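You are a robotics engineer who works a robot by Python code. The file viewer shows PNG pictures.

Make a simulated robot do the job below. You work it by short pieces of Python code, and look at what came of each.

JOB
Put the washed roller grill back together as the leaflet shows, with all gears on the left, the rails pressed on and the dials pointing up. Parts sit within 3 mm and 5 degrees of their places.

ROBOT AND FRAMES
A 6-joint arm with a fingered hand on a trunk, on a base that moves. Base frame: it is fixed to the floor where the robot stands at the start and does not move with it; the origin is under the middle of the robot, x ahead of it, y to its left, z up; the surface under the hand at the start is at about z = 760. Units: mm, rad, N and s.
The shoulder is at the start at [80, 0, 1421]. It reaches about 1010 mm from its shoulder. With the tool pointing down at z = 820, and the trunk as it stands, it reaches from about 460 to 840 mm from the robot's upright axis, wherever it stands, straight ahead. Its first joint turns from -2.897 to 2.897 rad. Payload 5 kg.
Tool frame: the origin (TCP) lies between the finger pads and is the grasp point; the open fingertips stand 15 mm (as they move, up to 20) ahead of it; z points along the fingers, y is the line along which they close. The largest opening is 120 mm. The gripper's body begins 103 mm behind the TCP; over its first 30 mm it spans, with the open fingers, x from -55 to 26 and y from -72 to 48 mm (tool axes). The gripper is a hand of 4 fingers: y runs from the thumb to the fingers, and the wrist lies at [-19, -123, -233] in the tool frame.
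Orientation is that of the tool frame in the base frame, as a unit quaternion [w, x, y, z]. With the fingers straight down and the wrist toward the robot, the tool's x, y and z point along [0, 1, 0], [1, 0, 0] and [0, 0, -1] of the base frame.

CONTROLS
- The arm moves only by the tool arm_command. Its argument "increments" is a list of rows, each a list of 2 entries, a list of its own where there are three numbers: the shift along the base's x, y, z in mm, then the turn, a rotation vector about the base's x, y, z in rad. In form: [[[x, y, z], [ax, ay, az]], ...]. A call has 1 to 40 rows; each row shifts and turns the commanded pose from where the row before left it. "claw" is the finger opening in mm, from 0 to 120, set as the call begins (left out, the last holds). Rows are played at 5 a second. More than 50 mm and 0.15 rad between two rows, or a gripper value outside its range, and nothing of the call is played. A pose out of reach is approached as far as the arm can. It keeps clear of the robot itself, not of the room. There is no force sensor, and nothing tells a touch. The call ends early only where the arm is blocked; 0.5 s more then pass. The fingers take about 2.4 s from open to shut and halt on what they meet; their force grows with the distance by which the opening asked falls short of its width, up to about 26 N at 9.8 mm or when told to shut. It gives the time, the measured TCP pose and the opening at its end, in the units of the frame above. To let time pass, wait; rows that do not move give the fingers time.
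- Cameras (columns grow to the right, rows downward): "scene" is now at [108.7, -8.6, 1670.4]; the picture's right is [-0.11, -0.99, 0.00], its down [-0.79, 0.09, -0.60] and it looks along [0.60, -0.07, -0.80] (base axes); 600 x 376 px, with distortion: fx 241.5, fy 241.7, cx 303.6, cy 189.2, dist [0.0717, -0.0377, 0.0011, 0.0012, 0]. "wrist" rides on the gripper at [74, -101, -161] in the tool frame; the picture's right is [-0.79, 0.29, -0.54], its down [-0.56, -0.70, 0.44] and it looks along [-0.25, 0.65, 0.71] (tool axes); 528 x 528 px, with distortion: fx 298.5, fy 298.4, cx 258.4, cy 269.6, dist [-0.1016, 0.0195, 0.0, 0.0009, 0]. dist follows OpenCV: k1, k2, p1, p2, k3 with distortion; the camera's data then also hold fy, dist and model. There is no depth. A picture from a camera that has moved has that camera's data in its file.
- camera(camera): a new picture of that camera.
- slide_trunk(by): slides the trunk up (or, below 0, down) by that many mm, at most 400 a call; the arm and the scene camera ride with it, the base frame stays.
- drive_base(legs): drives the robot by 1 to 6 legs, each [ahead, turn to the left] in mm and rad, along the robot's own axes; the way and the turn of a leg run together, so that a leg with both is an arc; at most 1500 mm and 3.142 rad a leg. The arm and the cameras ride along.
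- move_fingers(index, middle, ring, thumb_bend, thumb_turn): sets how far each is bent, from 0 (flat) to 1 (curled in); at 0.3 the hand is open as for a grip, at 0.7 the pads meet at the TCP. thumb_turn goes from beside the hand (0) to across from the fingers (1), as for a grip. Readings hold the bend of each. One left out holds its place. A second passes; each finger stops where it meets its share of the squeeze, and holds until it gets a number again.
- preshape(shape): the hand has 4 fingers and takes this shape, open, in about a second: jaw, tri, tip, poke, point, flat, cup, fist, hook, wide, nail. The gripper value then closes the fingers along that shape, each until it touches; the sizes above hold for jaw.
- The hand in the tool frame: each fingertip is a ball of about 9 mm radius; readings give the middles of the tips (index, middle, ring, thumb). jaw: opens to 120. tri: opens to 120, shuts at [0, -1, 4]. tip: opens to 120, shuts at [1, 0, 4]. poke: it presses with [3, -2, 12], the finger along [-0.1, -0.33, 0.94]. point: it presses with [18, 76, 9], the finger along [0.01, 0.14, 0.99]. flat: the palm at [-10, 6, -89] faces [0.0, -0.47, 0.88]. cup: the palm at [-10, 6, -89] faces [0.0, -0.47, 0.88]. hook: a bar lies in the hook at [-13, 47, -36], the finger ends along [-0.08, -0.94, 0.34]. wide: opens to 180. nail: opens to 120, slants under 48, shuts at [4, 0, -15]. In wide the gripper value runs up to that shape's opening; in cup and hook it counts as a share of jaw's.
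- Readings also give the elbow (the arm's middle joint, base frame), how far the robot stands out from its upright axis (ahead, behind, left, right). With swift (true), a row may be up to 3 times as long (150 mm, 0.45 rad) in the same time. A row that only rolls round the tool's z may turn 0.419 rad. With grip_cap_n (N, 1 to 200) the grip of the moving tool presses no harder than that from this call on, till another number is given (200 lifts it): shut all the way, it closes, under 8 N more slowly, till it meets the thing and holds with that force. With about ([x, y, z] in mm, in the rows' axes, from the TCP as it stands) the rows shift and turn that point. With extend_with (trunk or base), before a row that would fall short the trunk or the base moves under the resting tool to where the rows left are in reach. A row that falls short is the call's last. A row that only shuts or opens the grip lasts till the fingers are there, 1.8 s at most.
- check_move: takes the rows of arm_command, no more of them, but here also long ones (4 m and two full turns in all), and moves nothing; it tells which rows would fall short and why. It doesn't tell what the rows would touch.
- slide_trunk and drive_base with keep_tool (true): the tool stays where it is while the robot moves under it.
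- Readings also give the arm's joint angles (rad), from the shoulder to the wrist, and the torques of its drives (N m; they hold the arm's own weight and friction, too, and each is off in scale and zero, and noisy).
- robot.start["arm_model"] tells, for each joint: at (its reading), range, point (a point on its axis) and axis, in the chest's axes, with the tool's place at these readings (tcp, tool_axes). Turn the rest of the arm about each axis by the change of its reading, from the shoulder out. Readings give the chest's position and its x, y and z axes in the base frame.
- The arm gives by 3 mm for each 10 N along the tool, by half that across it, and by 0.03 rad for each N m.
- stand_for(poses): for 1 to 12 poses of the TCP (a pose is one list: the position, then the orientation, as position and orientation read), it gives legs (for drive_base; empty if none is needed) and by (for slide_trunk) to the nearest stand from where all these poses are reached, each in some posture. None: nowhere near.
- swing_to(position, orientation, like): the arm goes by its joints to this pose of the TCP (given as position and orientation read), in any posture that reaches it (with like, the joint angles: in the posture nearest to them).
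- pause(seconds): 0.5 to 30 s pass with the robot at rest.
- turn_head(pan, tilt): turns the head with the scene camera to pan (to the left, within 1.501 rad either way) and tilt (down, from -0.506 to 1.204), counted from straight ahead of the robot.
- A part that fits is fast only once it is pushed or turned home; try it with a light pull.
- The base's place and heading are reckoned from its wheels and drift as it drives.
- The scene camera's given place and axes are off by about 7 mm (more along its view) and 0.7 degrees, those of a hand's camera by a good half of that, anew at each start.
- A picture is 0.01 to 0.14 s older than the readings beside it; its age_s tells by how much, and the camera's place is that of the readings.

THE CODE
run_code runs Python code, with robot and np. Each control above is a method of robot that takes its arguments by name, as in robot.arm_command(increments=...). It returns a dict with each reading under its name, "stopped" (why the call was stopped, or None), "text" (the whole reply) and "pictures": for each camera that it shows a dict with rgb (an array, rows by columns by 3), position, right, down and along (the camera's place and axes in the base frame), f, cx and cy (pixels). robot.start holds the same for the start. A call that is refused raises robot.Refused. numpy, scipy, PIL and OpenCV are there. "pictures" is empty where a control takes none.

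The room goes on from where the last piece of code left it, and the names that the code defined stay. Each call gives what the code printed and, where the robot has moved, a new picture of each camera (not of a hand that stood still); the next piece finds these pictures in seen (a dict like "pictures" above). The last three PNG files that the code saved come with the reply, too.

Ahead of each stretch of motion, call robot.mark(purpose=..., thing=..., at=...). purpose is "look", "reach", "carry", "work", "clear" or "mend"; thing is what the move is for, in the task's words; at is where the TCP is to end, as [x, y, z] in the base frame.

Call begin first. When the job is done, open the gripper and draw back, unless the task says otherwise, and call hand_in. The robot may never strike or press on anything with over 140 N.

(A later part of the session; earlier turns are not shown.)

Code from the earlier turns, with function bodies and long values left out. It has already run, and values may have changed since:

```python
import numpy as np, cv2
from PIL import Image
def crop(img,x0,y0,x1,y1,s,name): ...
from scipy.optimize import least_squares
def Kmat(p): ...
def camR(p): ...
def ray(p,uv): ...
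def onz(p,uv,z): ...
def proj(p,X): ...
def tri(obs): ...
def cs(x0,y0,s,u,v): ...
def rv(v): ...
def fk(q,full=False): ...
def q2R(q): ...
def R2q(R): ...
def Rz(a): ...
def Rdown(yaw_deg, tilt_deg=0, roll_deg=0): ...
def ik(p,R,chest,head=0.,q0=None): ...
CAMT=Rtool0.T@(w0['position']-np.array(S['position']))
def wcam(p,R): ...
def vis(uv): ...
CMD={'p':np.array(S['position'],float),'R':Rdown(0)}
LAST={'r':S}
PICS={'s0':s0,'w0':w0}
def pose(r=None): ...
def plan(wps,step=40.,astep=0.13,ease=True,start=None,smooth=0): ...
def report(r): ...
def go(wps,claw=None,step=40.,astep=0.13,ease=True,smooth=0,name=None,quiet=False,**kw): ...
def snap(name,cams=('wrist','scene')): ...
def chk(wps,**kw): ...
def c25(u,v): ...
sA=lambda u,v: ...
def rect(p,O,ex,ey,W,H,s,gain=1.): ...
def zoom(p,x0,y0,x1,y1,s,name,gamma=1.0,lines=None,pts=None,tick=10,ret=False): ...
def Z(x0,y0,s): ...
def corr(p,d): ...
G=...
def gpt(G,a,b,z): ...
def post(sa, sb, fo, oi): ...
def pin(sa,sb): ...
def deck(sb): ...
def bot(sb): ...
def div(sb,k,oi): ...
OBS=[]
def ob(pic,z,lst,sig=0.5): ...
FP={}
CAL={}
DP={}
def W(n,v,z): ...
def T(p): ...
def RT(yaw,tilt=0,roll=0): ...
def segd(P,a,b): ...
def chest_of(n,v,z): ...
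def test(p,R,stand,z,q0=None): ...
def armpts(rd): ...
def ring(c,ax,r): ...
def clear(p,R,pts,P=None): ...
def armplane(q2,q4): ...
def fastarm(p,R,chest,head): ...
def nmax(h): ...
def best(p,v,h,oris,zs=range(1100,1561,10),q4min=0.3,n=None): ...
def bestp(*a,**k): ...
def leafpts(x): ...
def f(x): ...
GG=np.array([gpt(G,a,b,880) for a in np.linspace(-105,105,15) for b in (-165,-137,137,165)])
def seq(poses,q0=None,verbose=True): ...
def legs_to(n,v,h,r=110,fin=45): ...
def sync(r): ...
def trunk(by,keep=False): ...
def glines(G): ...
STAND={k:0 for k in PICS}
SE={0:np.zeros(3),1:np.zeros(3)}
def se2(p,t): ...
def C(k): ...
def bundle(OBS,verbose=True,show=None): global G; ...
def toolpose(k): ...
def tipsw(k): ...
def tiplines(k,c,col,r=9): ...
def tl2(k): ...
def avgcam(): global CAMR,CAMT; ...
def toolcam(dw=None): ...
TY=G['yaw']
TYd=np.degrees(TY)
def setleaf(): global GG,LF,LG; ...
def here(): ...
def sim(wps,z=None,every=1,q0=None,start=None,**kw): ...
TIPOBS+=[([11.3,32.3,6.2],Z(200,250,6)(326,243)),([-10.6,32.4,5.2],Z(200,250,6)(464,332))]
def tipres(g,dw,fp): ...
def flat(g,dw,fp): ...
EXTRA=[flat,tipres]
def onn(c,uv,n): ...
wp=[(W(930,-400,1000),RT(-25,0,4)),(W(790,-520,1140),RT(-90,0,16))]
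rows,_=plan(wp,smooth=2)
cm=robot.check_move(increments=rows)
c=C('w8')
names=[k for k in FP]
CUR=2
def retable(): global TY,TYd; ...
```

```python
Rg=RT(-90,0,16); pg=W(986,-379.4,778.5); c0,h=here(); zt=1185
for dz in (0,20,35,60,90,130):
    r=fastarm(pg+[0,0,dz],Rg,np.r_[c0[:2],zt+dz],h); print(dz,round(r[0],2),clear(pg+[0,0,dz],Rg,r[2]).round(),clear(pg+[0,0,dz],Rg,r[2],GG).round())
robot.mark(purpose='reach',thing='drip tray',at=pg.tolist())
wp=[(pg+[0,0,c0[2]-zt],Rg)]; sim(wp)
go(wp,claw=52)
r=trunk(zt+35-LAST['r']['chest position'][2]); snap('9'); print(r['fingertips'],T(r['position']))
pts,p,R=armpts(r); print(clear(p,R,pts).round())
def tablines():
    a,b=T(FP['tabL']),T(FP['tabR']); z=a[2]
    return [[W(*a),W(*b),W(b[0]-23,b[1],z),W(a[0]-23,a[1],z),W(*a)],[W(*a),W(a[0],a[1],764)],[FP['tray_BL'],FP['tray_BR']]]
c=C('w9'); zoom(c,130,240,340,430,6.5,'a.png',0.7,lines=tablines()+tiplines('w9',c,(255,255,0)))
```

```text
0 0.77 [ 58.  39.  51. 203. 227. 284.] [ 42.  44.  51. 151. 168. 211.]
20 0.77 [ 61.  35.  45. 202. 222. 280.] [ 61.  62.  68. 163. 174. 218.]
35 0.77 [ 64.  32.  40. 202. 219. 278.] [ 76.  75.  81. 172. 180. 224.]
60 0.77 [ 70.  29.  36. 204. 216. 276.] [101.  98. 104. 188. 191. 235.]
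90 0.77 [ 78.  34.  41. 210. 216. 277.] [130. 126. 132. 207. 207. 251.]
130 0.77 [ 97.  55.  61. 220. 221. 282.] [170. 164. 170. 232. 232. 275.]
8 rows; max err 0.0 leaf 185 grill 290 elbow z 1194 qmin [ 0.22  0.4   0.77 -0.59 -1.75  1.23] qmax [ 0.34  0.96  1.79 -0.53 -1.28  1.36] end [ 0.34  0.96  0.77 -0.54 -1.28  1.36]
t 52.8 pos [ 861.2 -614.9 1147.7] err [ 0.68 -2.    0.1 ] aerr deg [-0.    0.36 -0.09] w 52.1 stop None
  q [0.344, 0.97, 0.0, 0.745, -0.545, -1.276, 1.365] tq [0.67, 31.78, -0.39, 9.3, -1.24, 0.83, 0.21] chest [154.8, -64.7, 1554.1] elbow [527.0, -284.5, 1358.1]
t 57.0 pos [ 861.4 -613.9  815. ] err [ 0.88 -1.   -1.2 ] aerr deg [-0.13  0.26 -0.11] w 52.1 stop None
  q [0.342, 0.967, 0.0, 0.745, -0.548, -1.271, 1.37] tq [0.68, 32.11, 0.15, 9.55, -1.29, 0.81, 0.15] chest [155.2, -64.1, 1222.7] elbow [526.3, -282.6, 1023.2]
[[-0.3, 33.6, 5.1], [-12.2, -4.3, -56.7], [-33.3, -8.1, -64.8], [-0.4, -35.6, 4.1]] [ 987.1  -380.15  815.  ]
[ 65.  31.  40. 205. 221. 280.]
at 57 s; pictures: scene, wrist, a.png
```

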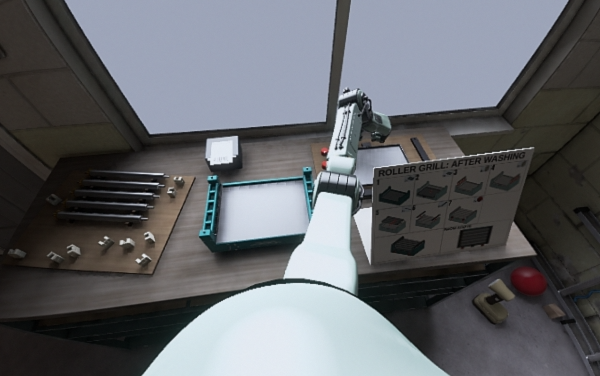

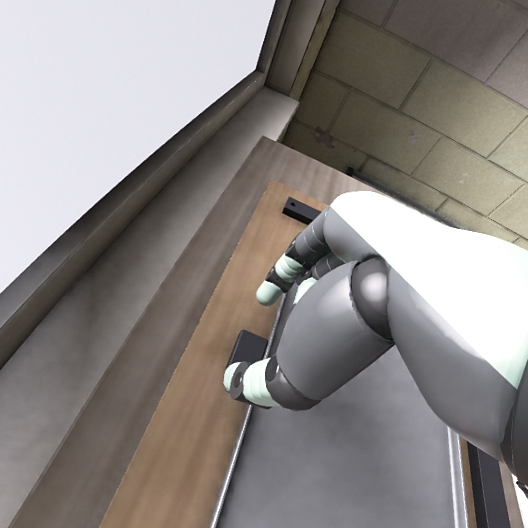

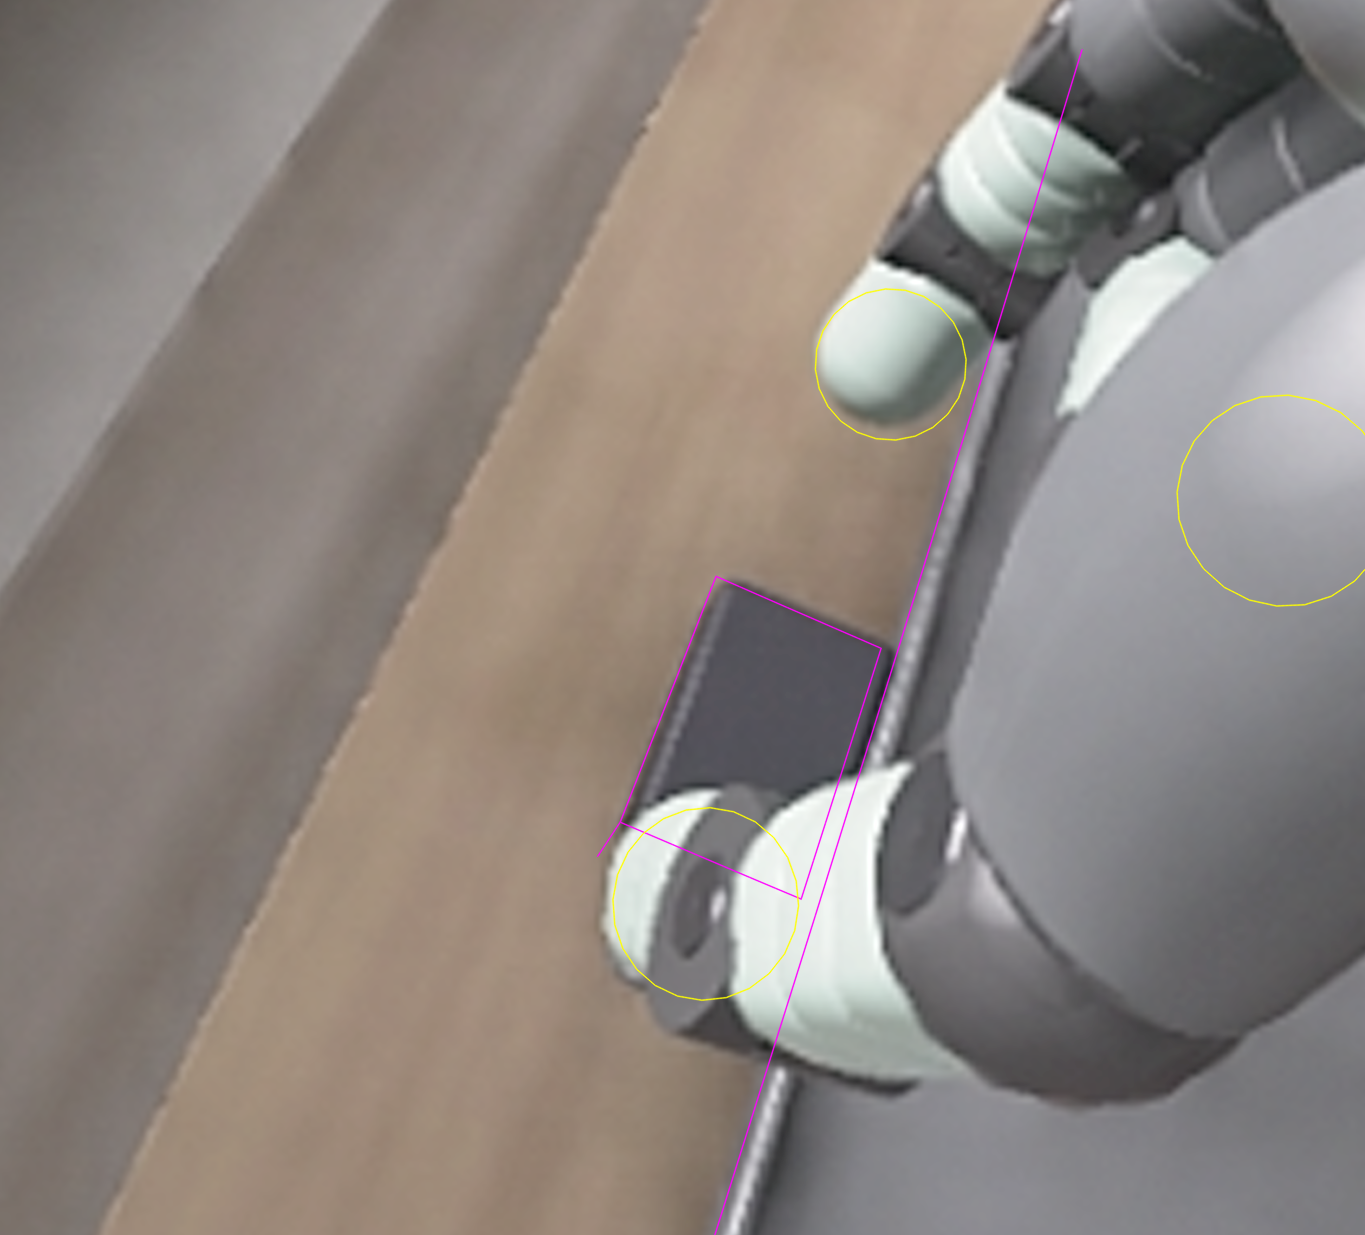

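```python
def rel(d,frame='T'): return CMD['p']+(Rz(TY)@np.array(d,float) if frame=='T' else np.array(d,float))
r=go([(rel([-2,0.5,-35]),None)],step=12,name='10'); print(r['fingertips'],T(r['position']))
c=C('w10'); zoom(c,170,240,340,430,6.5,'a.png',0.7,lines=tablines()+tiplines('w10',c,(255,255,0)))
```

```text
t 58.4 pos [ 858.8 -613.1  784.5] err [ 0.09 -1.19  3.3 ] aerr deg [ 0.19 -0.02 -0.18] w 52.2 stop None
  q [0.344, 0.965, 0.0, 0.66, -0.557, -1.196, 1.417] tq [1.13, 25.58, 0.19, 5.65, -0.62, 0.33, -0.04] chest [154.6, -65.2, 1223.2] elbow [527.7, -283.3, 1022.7]
[[-0.3, 33.6, 5.1], [-12.2, -4.3, -56.7], [-33.3, -8.1, -64.8], [0.4, -37.7, 3.4]] [ 984.38 -380.03  784.5 ]
at 58 s; pictures: scene, wrist, a.png
```

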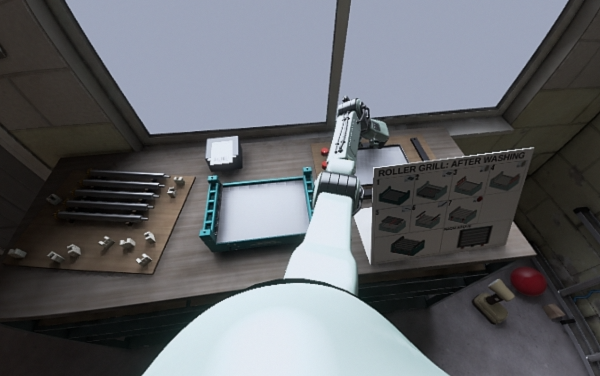

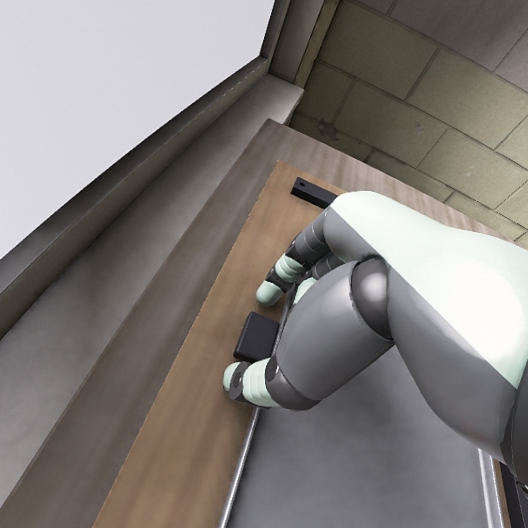

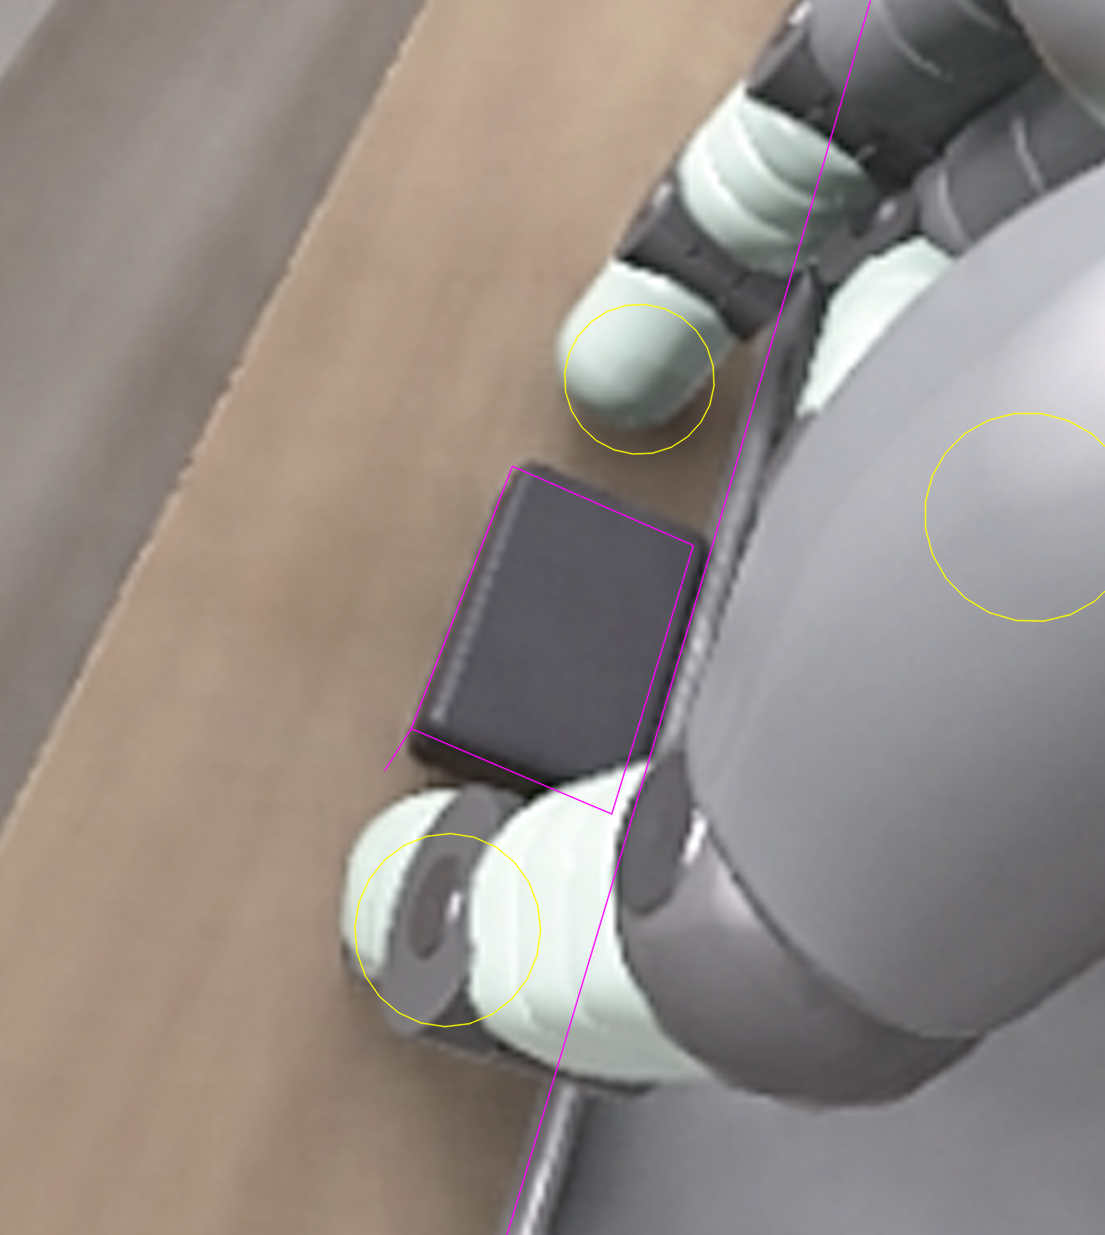

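```python
import inspect
WPRI=[3,3,9]
def bundle(OBS,verbose=True,show=None):
    global G
    names=sorted({o[1] for o in OBS if isinstance(o[1],str)}); pics=sorted({o[0] for o in OBS}); gk=list(G)
    for k in pics: STAND.setdefault(k,CUR)
    SE.setdefault(CUR,np.zeros(3))
    sts=sorted({STAND[k] for k in pics}-{CUR})
    for n in names:
        if n not in FP:
            oo=[(C(o[0]),o[2]) for o in OBS if isinstance(o[1],str) and o[1]==n]
            FP[n]=tri(oo)[0] if len(oo)>1 else onz(oo[0][0],oo[0][1],775)[0]
    ng=len(gk); i1=ng+12; i2=i1+6*len(pics); i3=i2+3*len(sts)
    x0=np.r_[[G[k] for k in gk],CAL['w'],CAL['s'],np.concatenate([DP.get(k,np.zeros(6)) for k in pics]),np.concatenate([SE[s] for s in sts]+[[]]),np.concatenate([FP[n] for n in names])]
    def unpack(x):
        se=dict(zip(sts,x[i2:i3].reshape(-1,3))); se[CUR]=np.zeros(3)
        return dict(zip(gk,x[:ng])),x[ng:ng+6],x[ng+6:i1],x[i1:i2].reshape(-1,6),se,dict(zip(names,x[i3:].reshape(-1,3)))
    by={k:[o for o in OBS if o[0]==k] for k in pics}
    fp0=x0[i3:].copy()
    def f(x,raw=False):
        g,dw,ds,dp,se,fp=unpack(x); r=[];rw={}
        for i,k in enumerate(pics):
            c=se2(corr(PICS[k],(dw if k[0]=='w' else ds)+dp[i]),se[STAND[k]])
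            X=np.array([fp[o[1]] if isinstance(o[1],str) else o[1](g) for o in by[k]])
            e=proj(c,X)-np.array([o[2] for o in by[k]]); rw[k]=e
            r.append((e/np.array([o[3] for o in by[k]])[:,None]).ravel())
        if raw: return rw
        r+= [dw/np.r_[WPRI,[0.006]*3],ds/np.r_[[6,6,15],[0.01]*3],(dp/np.r_[[0.9]*3,[0.002]*3]).ravel(),(x[i3:]-fp0)/200]
        for e in EXTRA: r.append(np.atleast_1d(e(g,dw,fp)))
        return np.concatenate(r)
    s=least_squares(f,x0,x_scale='jac',loss='soft_l1',f_scale=2,max_nfev=20)
    g,dw,ds,dp,se,fp=unpack(s.x); G=g; FP.update(fp); CAL['w']=dw; CAL['s']=ds; SE.update(se)
    for i,k in enumerate(pics): DP[k]=dp[i]
    sd=np.sqrt(np.diag(np.linalg.pinv(s.jac.T@s.jac)))
    if verbose:
        print('cost',round(s.cost,1),{k:round(float(v),4 if k=='yaw' else 1) for k,v in g.items()}); print('sd',sd[:ng]); print('dw',dw[:3],np.degrees(dw[3:]),'sd',sd[ng:ng+3],np.degrees(sd[ng+3:ng+6])); print('ds',ds[:3],np.degrees(ds[3:])); print('SE',{k:(v[:2],np.degrees(v[2]).round(2)) for k,v in SE.items()})
        print(' | '.join('%s %.2f %.1f@%d'%(k,np.sqrt((e**2).mean()),np.abs(e).max(),np.abs(e).max(1).argmax()) for k,e in f(s.x,True).items()))
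        for i,n in enumerate(names):
            if show is None or any(n.startswith(q) for q in show): print(n,FP[n],'T',T(FP[n]),'sd',sd[i3+3*i:i3+3*i+3])
TIPOBS.append(([-0.3,33.6,5.1],Z(170,240,6.5)(632,352)))
avgcam(); print(CAMT); bundle(OBS,show=['tab','matR_BL']); print(tipres(G,CAL['w'],FP))
EXTRA=[flat,tipres,lambda g,dw,fp:(fp['matR_BL'][2]-771)/0.5]
bundle(OBS,show=['tab','matR_BL']); print(tipres(G,CAL['w'],FP))
```

```text
[  72.87 -100.59 -161.29]
cost 80.1 {'gx': 687.0, 'gy': -131.3, 'yaw': -0.2516, 'z0': 766.4, 'A': 104.3, 'Bo': 164.7, 'Bi': 137.3, 'PL': 18.1, 'zp': 876.2, 'zpin': 883.6, 'zd': 818.6, 'zw': 860.4, 'pitch': 36.1, 'pa': 29.2, 'pb': 15.4}
sd [1.59 1.49 0.   2.   0.33 0.44 0.38 0.28 1.62 1.64 1.88 1.66 0.2  0.57 0.35]
dw [ 0.12 -0.99 -7.76] [-0.25 -0.17  0.42] sd [0.48 0.55 1.51] [0.1  0.1  0.13]
ds [4.31 0.47 0.45] [-0.33  0.26  0.6 ]
SE {0: (array([ 2.62, -0.59]), np.float64(-0.71)), 1: (array([-0.47, -3.64]), np.float64(0.46)), 2: (array([0., 0.]), np.float64(0.0))}
s0 0.27 1.1@25 | s3 0.36 1.0@3 | s8 0.31 0.8@4 | w0 0.53 1.8@25 | w1 0.38 1.1@36 | w2 0.34 0.5@2 | w3 0.27 0.7@12 | w4 0.23 0.5@5 | w5 0.16 0.3@0 | w8 0.21 0.5@2
matR_BL [ 960.29 -403.23  764.49] T [1030.43 -151.5   764.49] sd [1.59 1.81 1.83]
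tabL [ 874.08 -597.76  777.38] T [ 995.36 -361.37  777.38] sd [1.62 1.98 2.14]
tabR [ 865.42 -631.25  777.4 ] T [ 995.31 -395.95  777.4 ] sd [1.64 2.06 2.14]
[ 0.07  0.12 -0.02  0.74  0.43 -1.26 -0.01 -0.73 -0.17 -1.49  0.26  2.86]
cost 85.8 {'gx': 687.1, 'gy': -129.9, 'yaw': -0.25, 'z0': 771.7, 'A': 103.9, 'Bo': 164.0, 'Bi': 136.7, 'PL': 18.0, 'zp': 881.0, 'zpin': 888.3, 'zd': 823.6, 'zw': 865.2, 'pitch': 35.9, 'pa': 29.0, 'pb': 15.4}
sd [1.59 1.47 0.   1.35 0.31 0.39 0.35 0.28 0.95 1.01 1.28 0.98 0.2  0.56 0.35]
dw [  0.22  -1.28 -11.72] [-0.21 -0.19  0.35] sd [0.49 0.56 1.12] [0.1  0.1  0.13]
ds [ 3.5   0.36 -0.16] [-0.28  0.21  0.52]
SE {0: (array([ 5.13, -1.32]), np.float64(-0.72)), 1: (array([ 2.17, -2.14]), np.float64(0.45)), 2: (array([0., 0.]), np.float64(0.0))}
s0 0.27 1.1@25 | s3 0.36 1.0@3 | s8 0.31 0.7@4 | w0 0.54 1.8@25 | w1 0.39 1.2@36 | w2 0.32 0.5@1 | w3 0.28 0.7@12 | w4 0.23 0.5@5 | w5 0.14 0.3@6 | w8 0.20 0.5@2
matR_BL [ 959.29 -400.64  770.53] T [1028.82 -149.24  770.53] sd [1.55 1.7  0.56]
tabL [ 874.1  -594.03  782.83] T [ 994.45 -357.75  782.83] sd [1.61 1.71 1.46]
tabR [ 865.54 -627.35  782.85] T [ 994.46 -392.15  782.85] sd [1.63 1.78 1.46]
[-0.12  0.82 -0.43  1.15  0.72 -2.72  0.03 -0.45 -0.68 -1.51 -0.02  3.01]
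at 58 s; pictures: none, as the robot has not moved
```

```python
def grip(claw,n=6,**kw):
    r=robot.arm_command(increments=[[[0,0,0],[0,0,0]]]*n,claw=claw,**kw); LAST['r']=r; report(r); print('  tips',r['fingertips'],'bend',r['bend']); return r
go([(rel([0,0,2.3]),None)],claw=44,quiet=True)
r=grip(0,1); snap('11',('wrist',))
c=C('w11'); zoom(c,170,240,340,430,6.5,'a.png',0.7,lines=tablines()+tiplines('w11',c,(255,255,0)))
```

```text
t 59.9 pos [ 860.8 -610.7  783.7] err [2.09 1.21 0.2 ] aerr deg [ 0.09  0.1  -0.2 ] w 32.5 stop None
  q [0.342, 0.96, 0.0, 0.67, -0.559, -1.203, 1.417] tq [1.41, 28.42, -0.47, 7.41, -1.21, 0.37, 0.03] chest [155.3, -63.1, 1223.4] elbow [528.2, -283.1, 1018.8]
  tips [[1.6, 23.7, 4.0], [-11.3, -4.7, -64.0], [-32.9, -8.3, -72.8], [2.1, -25.2, 2.8]] bend [0.61, 0.98, 0.99, 0.58, 1.0]
at 60 s; pictures: scene, wrist, a.png
```

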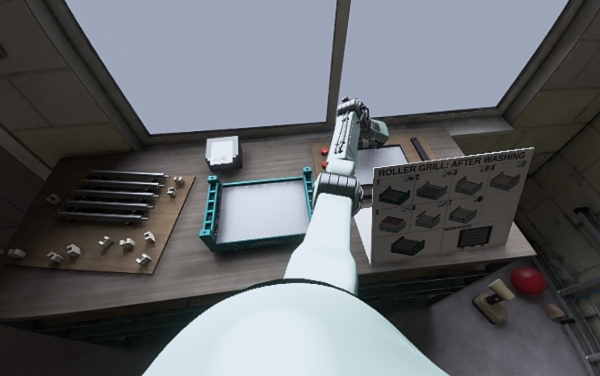

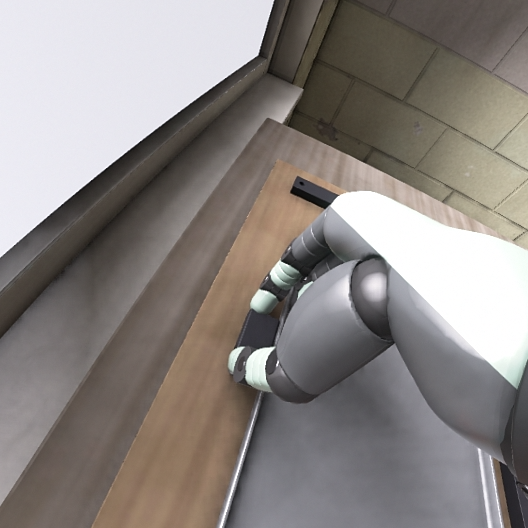

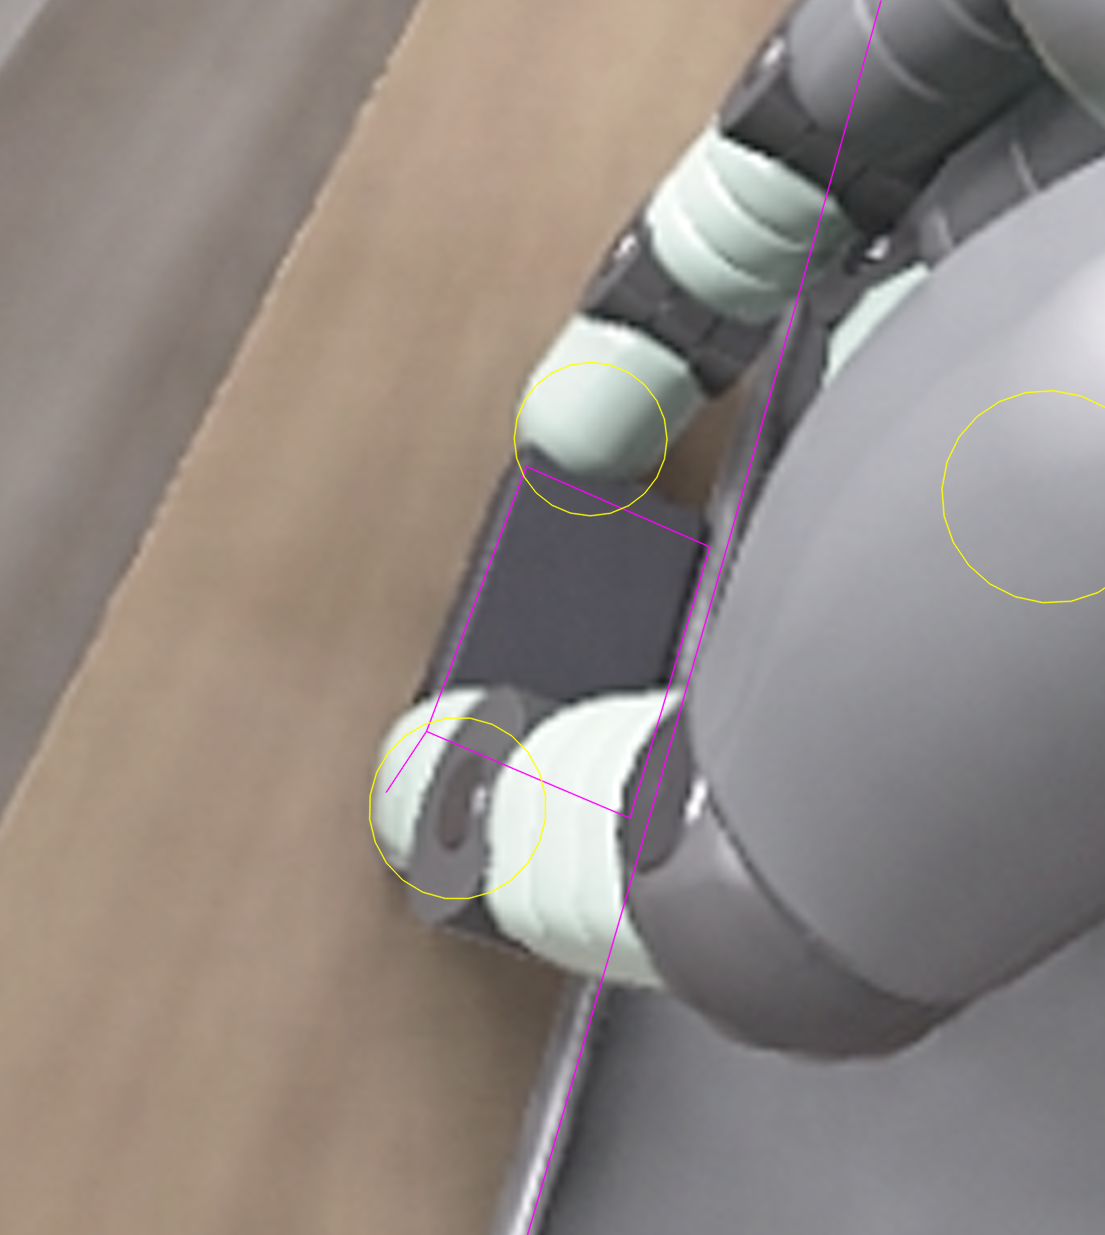

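```python
robot.mark(purpose='carry',thing='drip tray',at=W(585,43,835).tolist())
r=go([(rel([0,0,25]),None)],step=8,name='12'); print(r['fingertips'])
Image.fromarray(np.hstack([PICS['w11']['rgb'],PICS['w12']['rgb']])).resize((1584,792),Image.LANCZOS).save('a.png')
Image.fromarray(np.vstack([zoom(PICS[k],310,110,450,190,9,'',0.7,ret=True) for k in('s10','s12')])).save('b.png')
```

```text
t 61.4 pos [ 858.9 -613.5  806.6] err [ 0.19 -1.59 -1.9 ] aerr deg [-0.06  0.14  0.14] w 32.0 stop None
  q [0.344, 0.953, 0.0, 0.75, -0.546, -1.26, 1.37] tq [1.55, 31.9, -0.34, 10.3, -1.28, 0.92, 0.07] chest [156.8, -64.7, 1222.7] elbow [528.0, -281.4, 1018.7]
[[2.8, 23.1, 4.5], [-11.1, -2.6, -69.5], [-34.0, -5.3, -76.7], [0.7, -25.5, 3.3]]
at 61 s; pictures: scene, wrist, a.png, b.png
```

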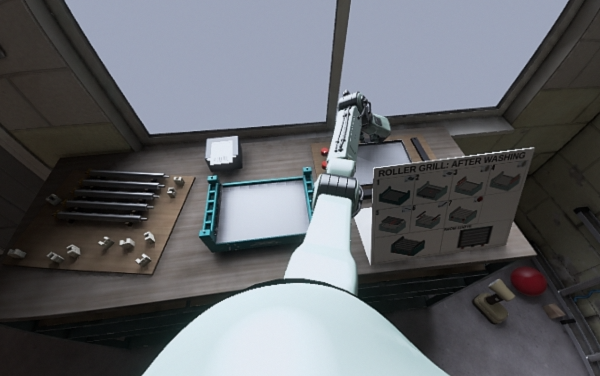

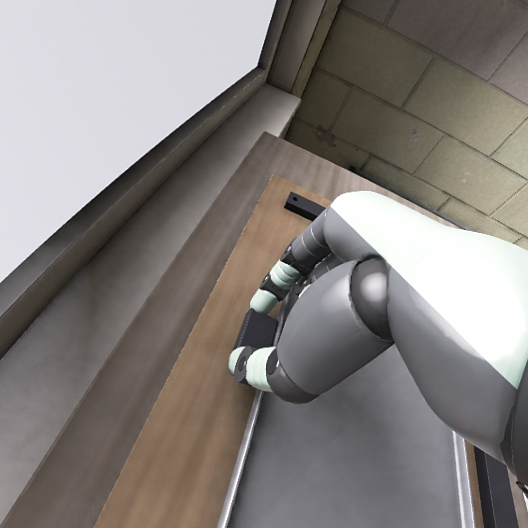

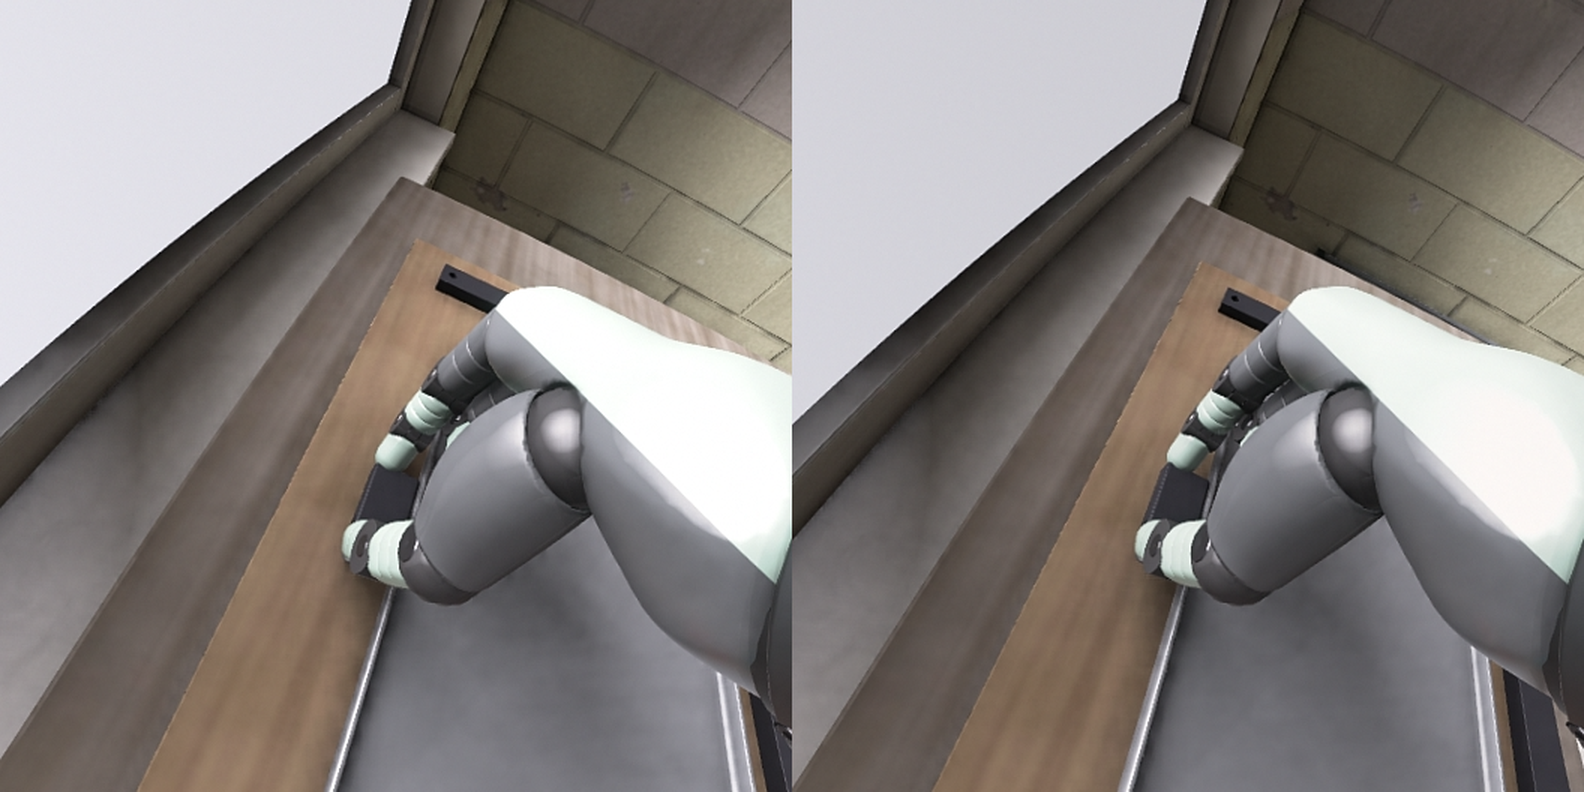

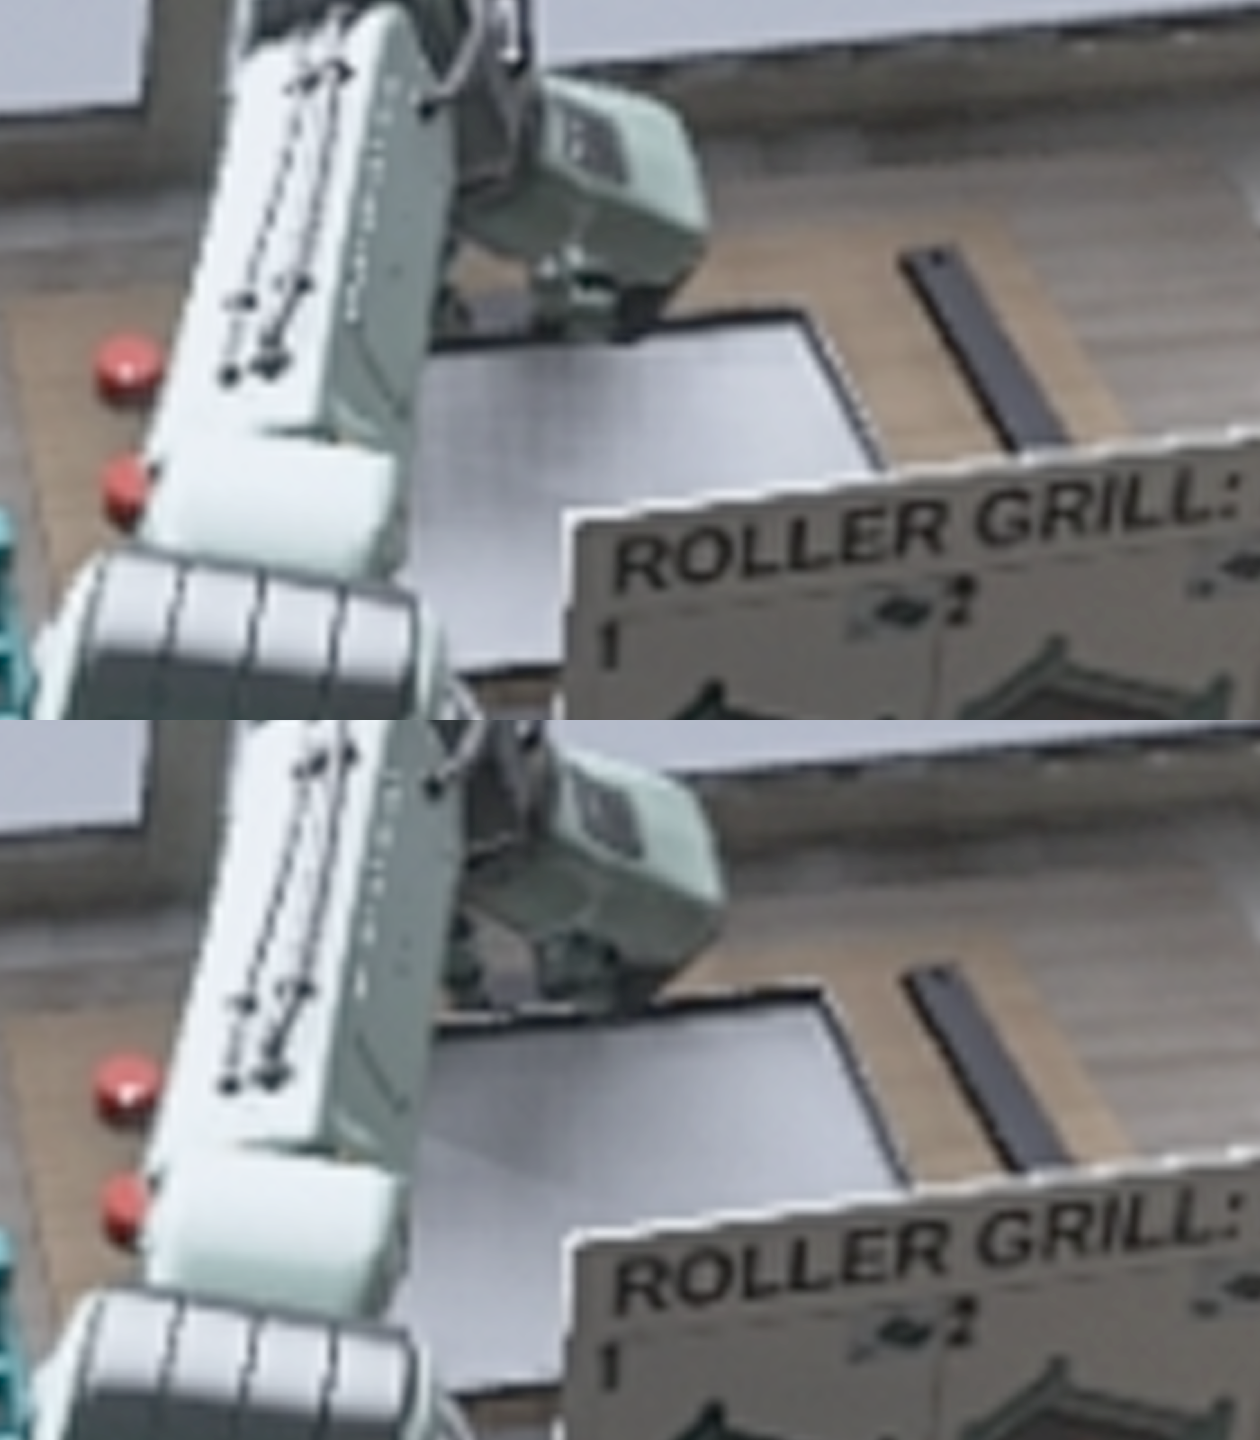

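```python
def pinchpt(r=None):
    r=r or LAST['r']; p,R=pose(r); t=np.array(r['fingertips']); return p+R@((t[0]+t[3])/2)
P0=T(pinchpt()); print(P0)
E=np.array([782.5,771.]); L=np.hypot(P0[0]-E[0],P0[2]-E[1]); th0=np.arctan2(P0[2]-E[1],P0[0]-E[0]); print(L,np.degrees(th0))
wp=[]
for th in np.radians([18,27,36,45]):
    wp.append((rel([0.85*L*(np.cos(th)-np.cos(th0)),0,L*(np.sin(th)-np.sin(th0))]),None))
sim(wp,step=14)
```

```text
[ 987.33 -379.19  803.33]
207.36165641000295 8.968436933103652
11 rows; max err 0.0 leaf 18 grill 57 elbow z 993 qmin [ 0.34  0.88  0.81 -0.54 -1.62  1.14] qmax [ 0.37  0.94  1.25 -0.5  -1.3   1.35] end [ 0.37  0.88  1.25 -0.5  -1.62  1.14]
at 61 s; pictures: none, as the robot has not moved
```

```python
wp=[(rel([0.85*L*(np.cos(th)-np.cos(th0)),0,L*(np.sin(th)-np.sin(th0))]),None) for th in np.radians([18,28,38])]
sim(wp,step=14)
r=go(wp,step=14,name='13'); print(r['fingertips'])
zoom(PICS['w13'],170,240,340,430,6,'a.png',0.7)
```

```text
9 rows; max err 0.0 leaf 21 grill 60 elbow z 998 qmin [ 0.34  0.89  0.81 -0.54 -1.56  1.18] qmax [ 0.36  0.94  1.16 -0.51 -1.3   1.35] end [ 0.36  0.89  1.16 -0.51 -1.56  1.18]
t 63.7 pos [ 825.4 -605.3  900.5] err [ 0.79 -2.15 -3.34] aerr deg [-0.21  0.16  0.35] w 31.4 stop None
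  q [0.363, 0.897, 0.0, 1.147, -0.508, -1.543, 1.18] tq [0.95, 31.9, -0.22, 9.76, -1.12, 1.01, 0.13] chest [156.9, -64.7, 1222.7] elbow [511.8, -278.3, 999.8]
[[2.8, 23.1, 4.5], [-11.1, -2.6, -69.5], [-34.0, -5.3, -76.7], [1.6, -25.2, 2.9]]
at 64 s; pictures: scene, wrist, a.png
```

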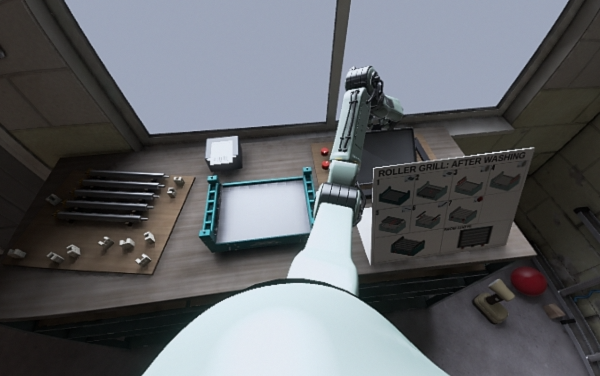

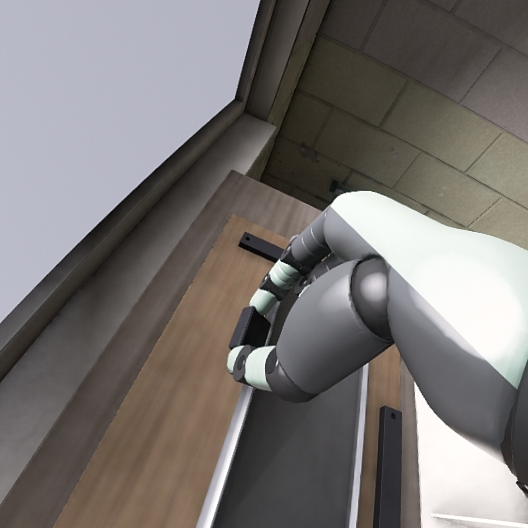

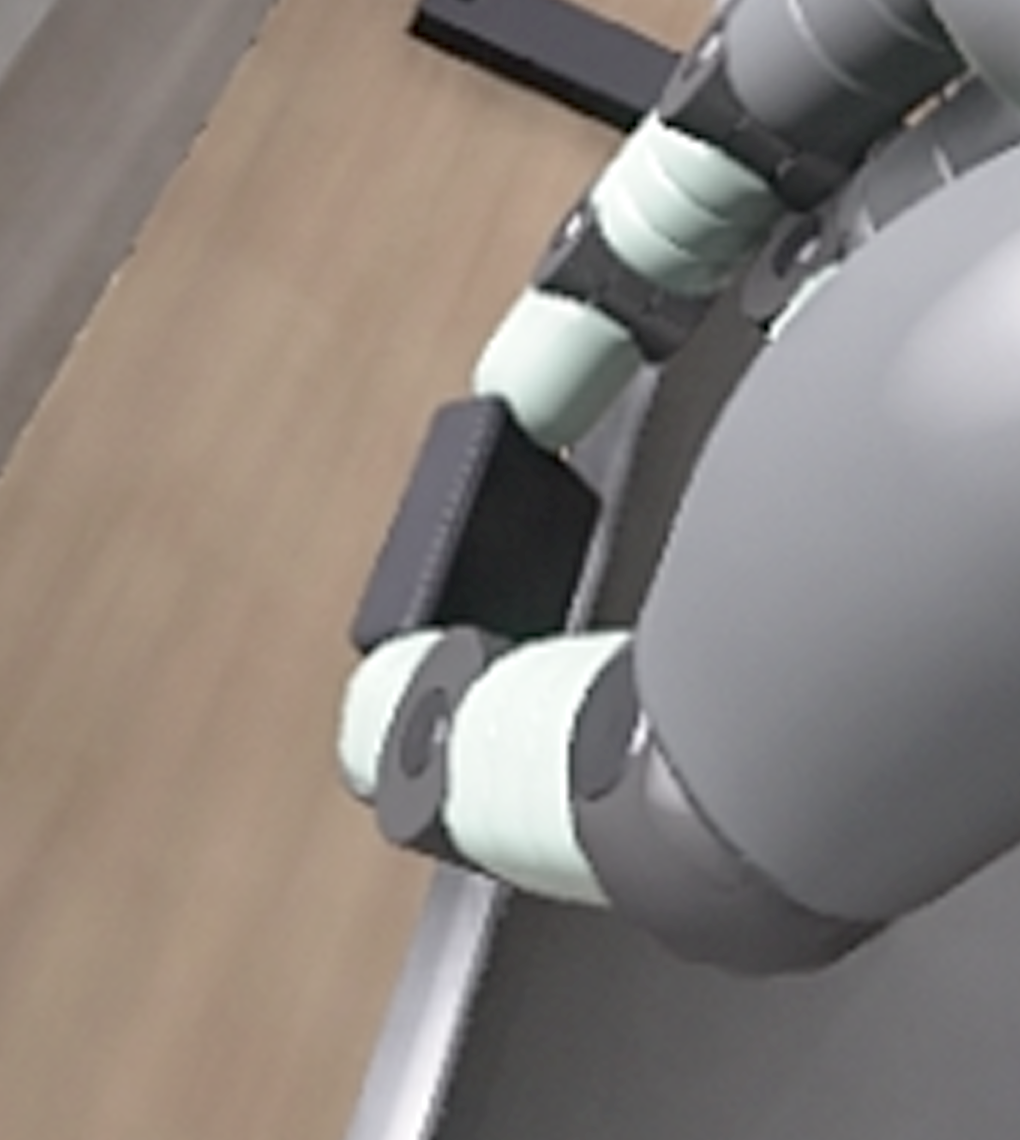

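```python
r=trunk(100); snap('14'); print(r['fingertips'],r['width'])
zoom(PICS['w14'],130,240,400,528,4.5,'a.png',0.7)
zoom(PICS['s14'],300,90,450,200,9,'b.png',0.7)
```

```text
t 65.4 pos [ 824.9 -604.8 1000.7] err [ 0.29 -1.65 -1.24] aerr deg [0.05 0.24 0.26] w 6.8 stop None
  q [0.363, 0.901, 0.0, 1.147, -0.508, -1.55, 1.176] tq [1.13, 30.05, 0.01, 8.47, -0.99, 0.79, 0.1] chest [155.7, -64.5, 1320.8] elbow [515.5, -277.0, 1100.3]
[[1.9, 14.0, 5.0], [-11.3, -4.0, -56.1], [-33.6, -7.9, -65.8], [0.1, -13.8, 4.0]] 6.8
at 66 s; pictures: scene, wrist, a.png, b.png
```

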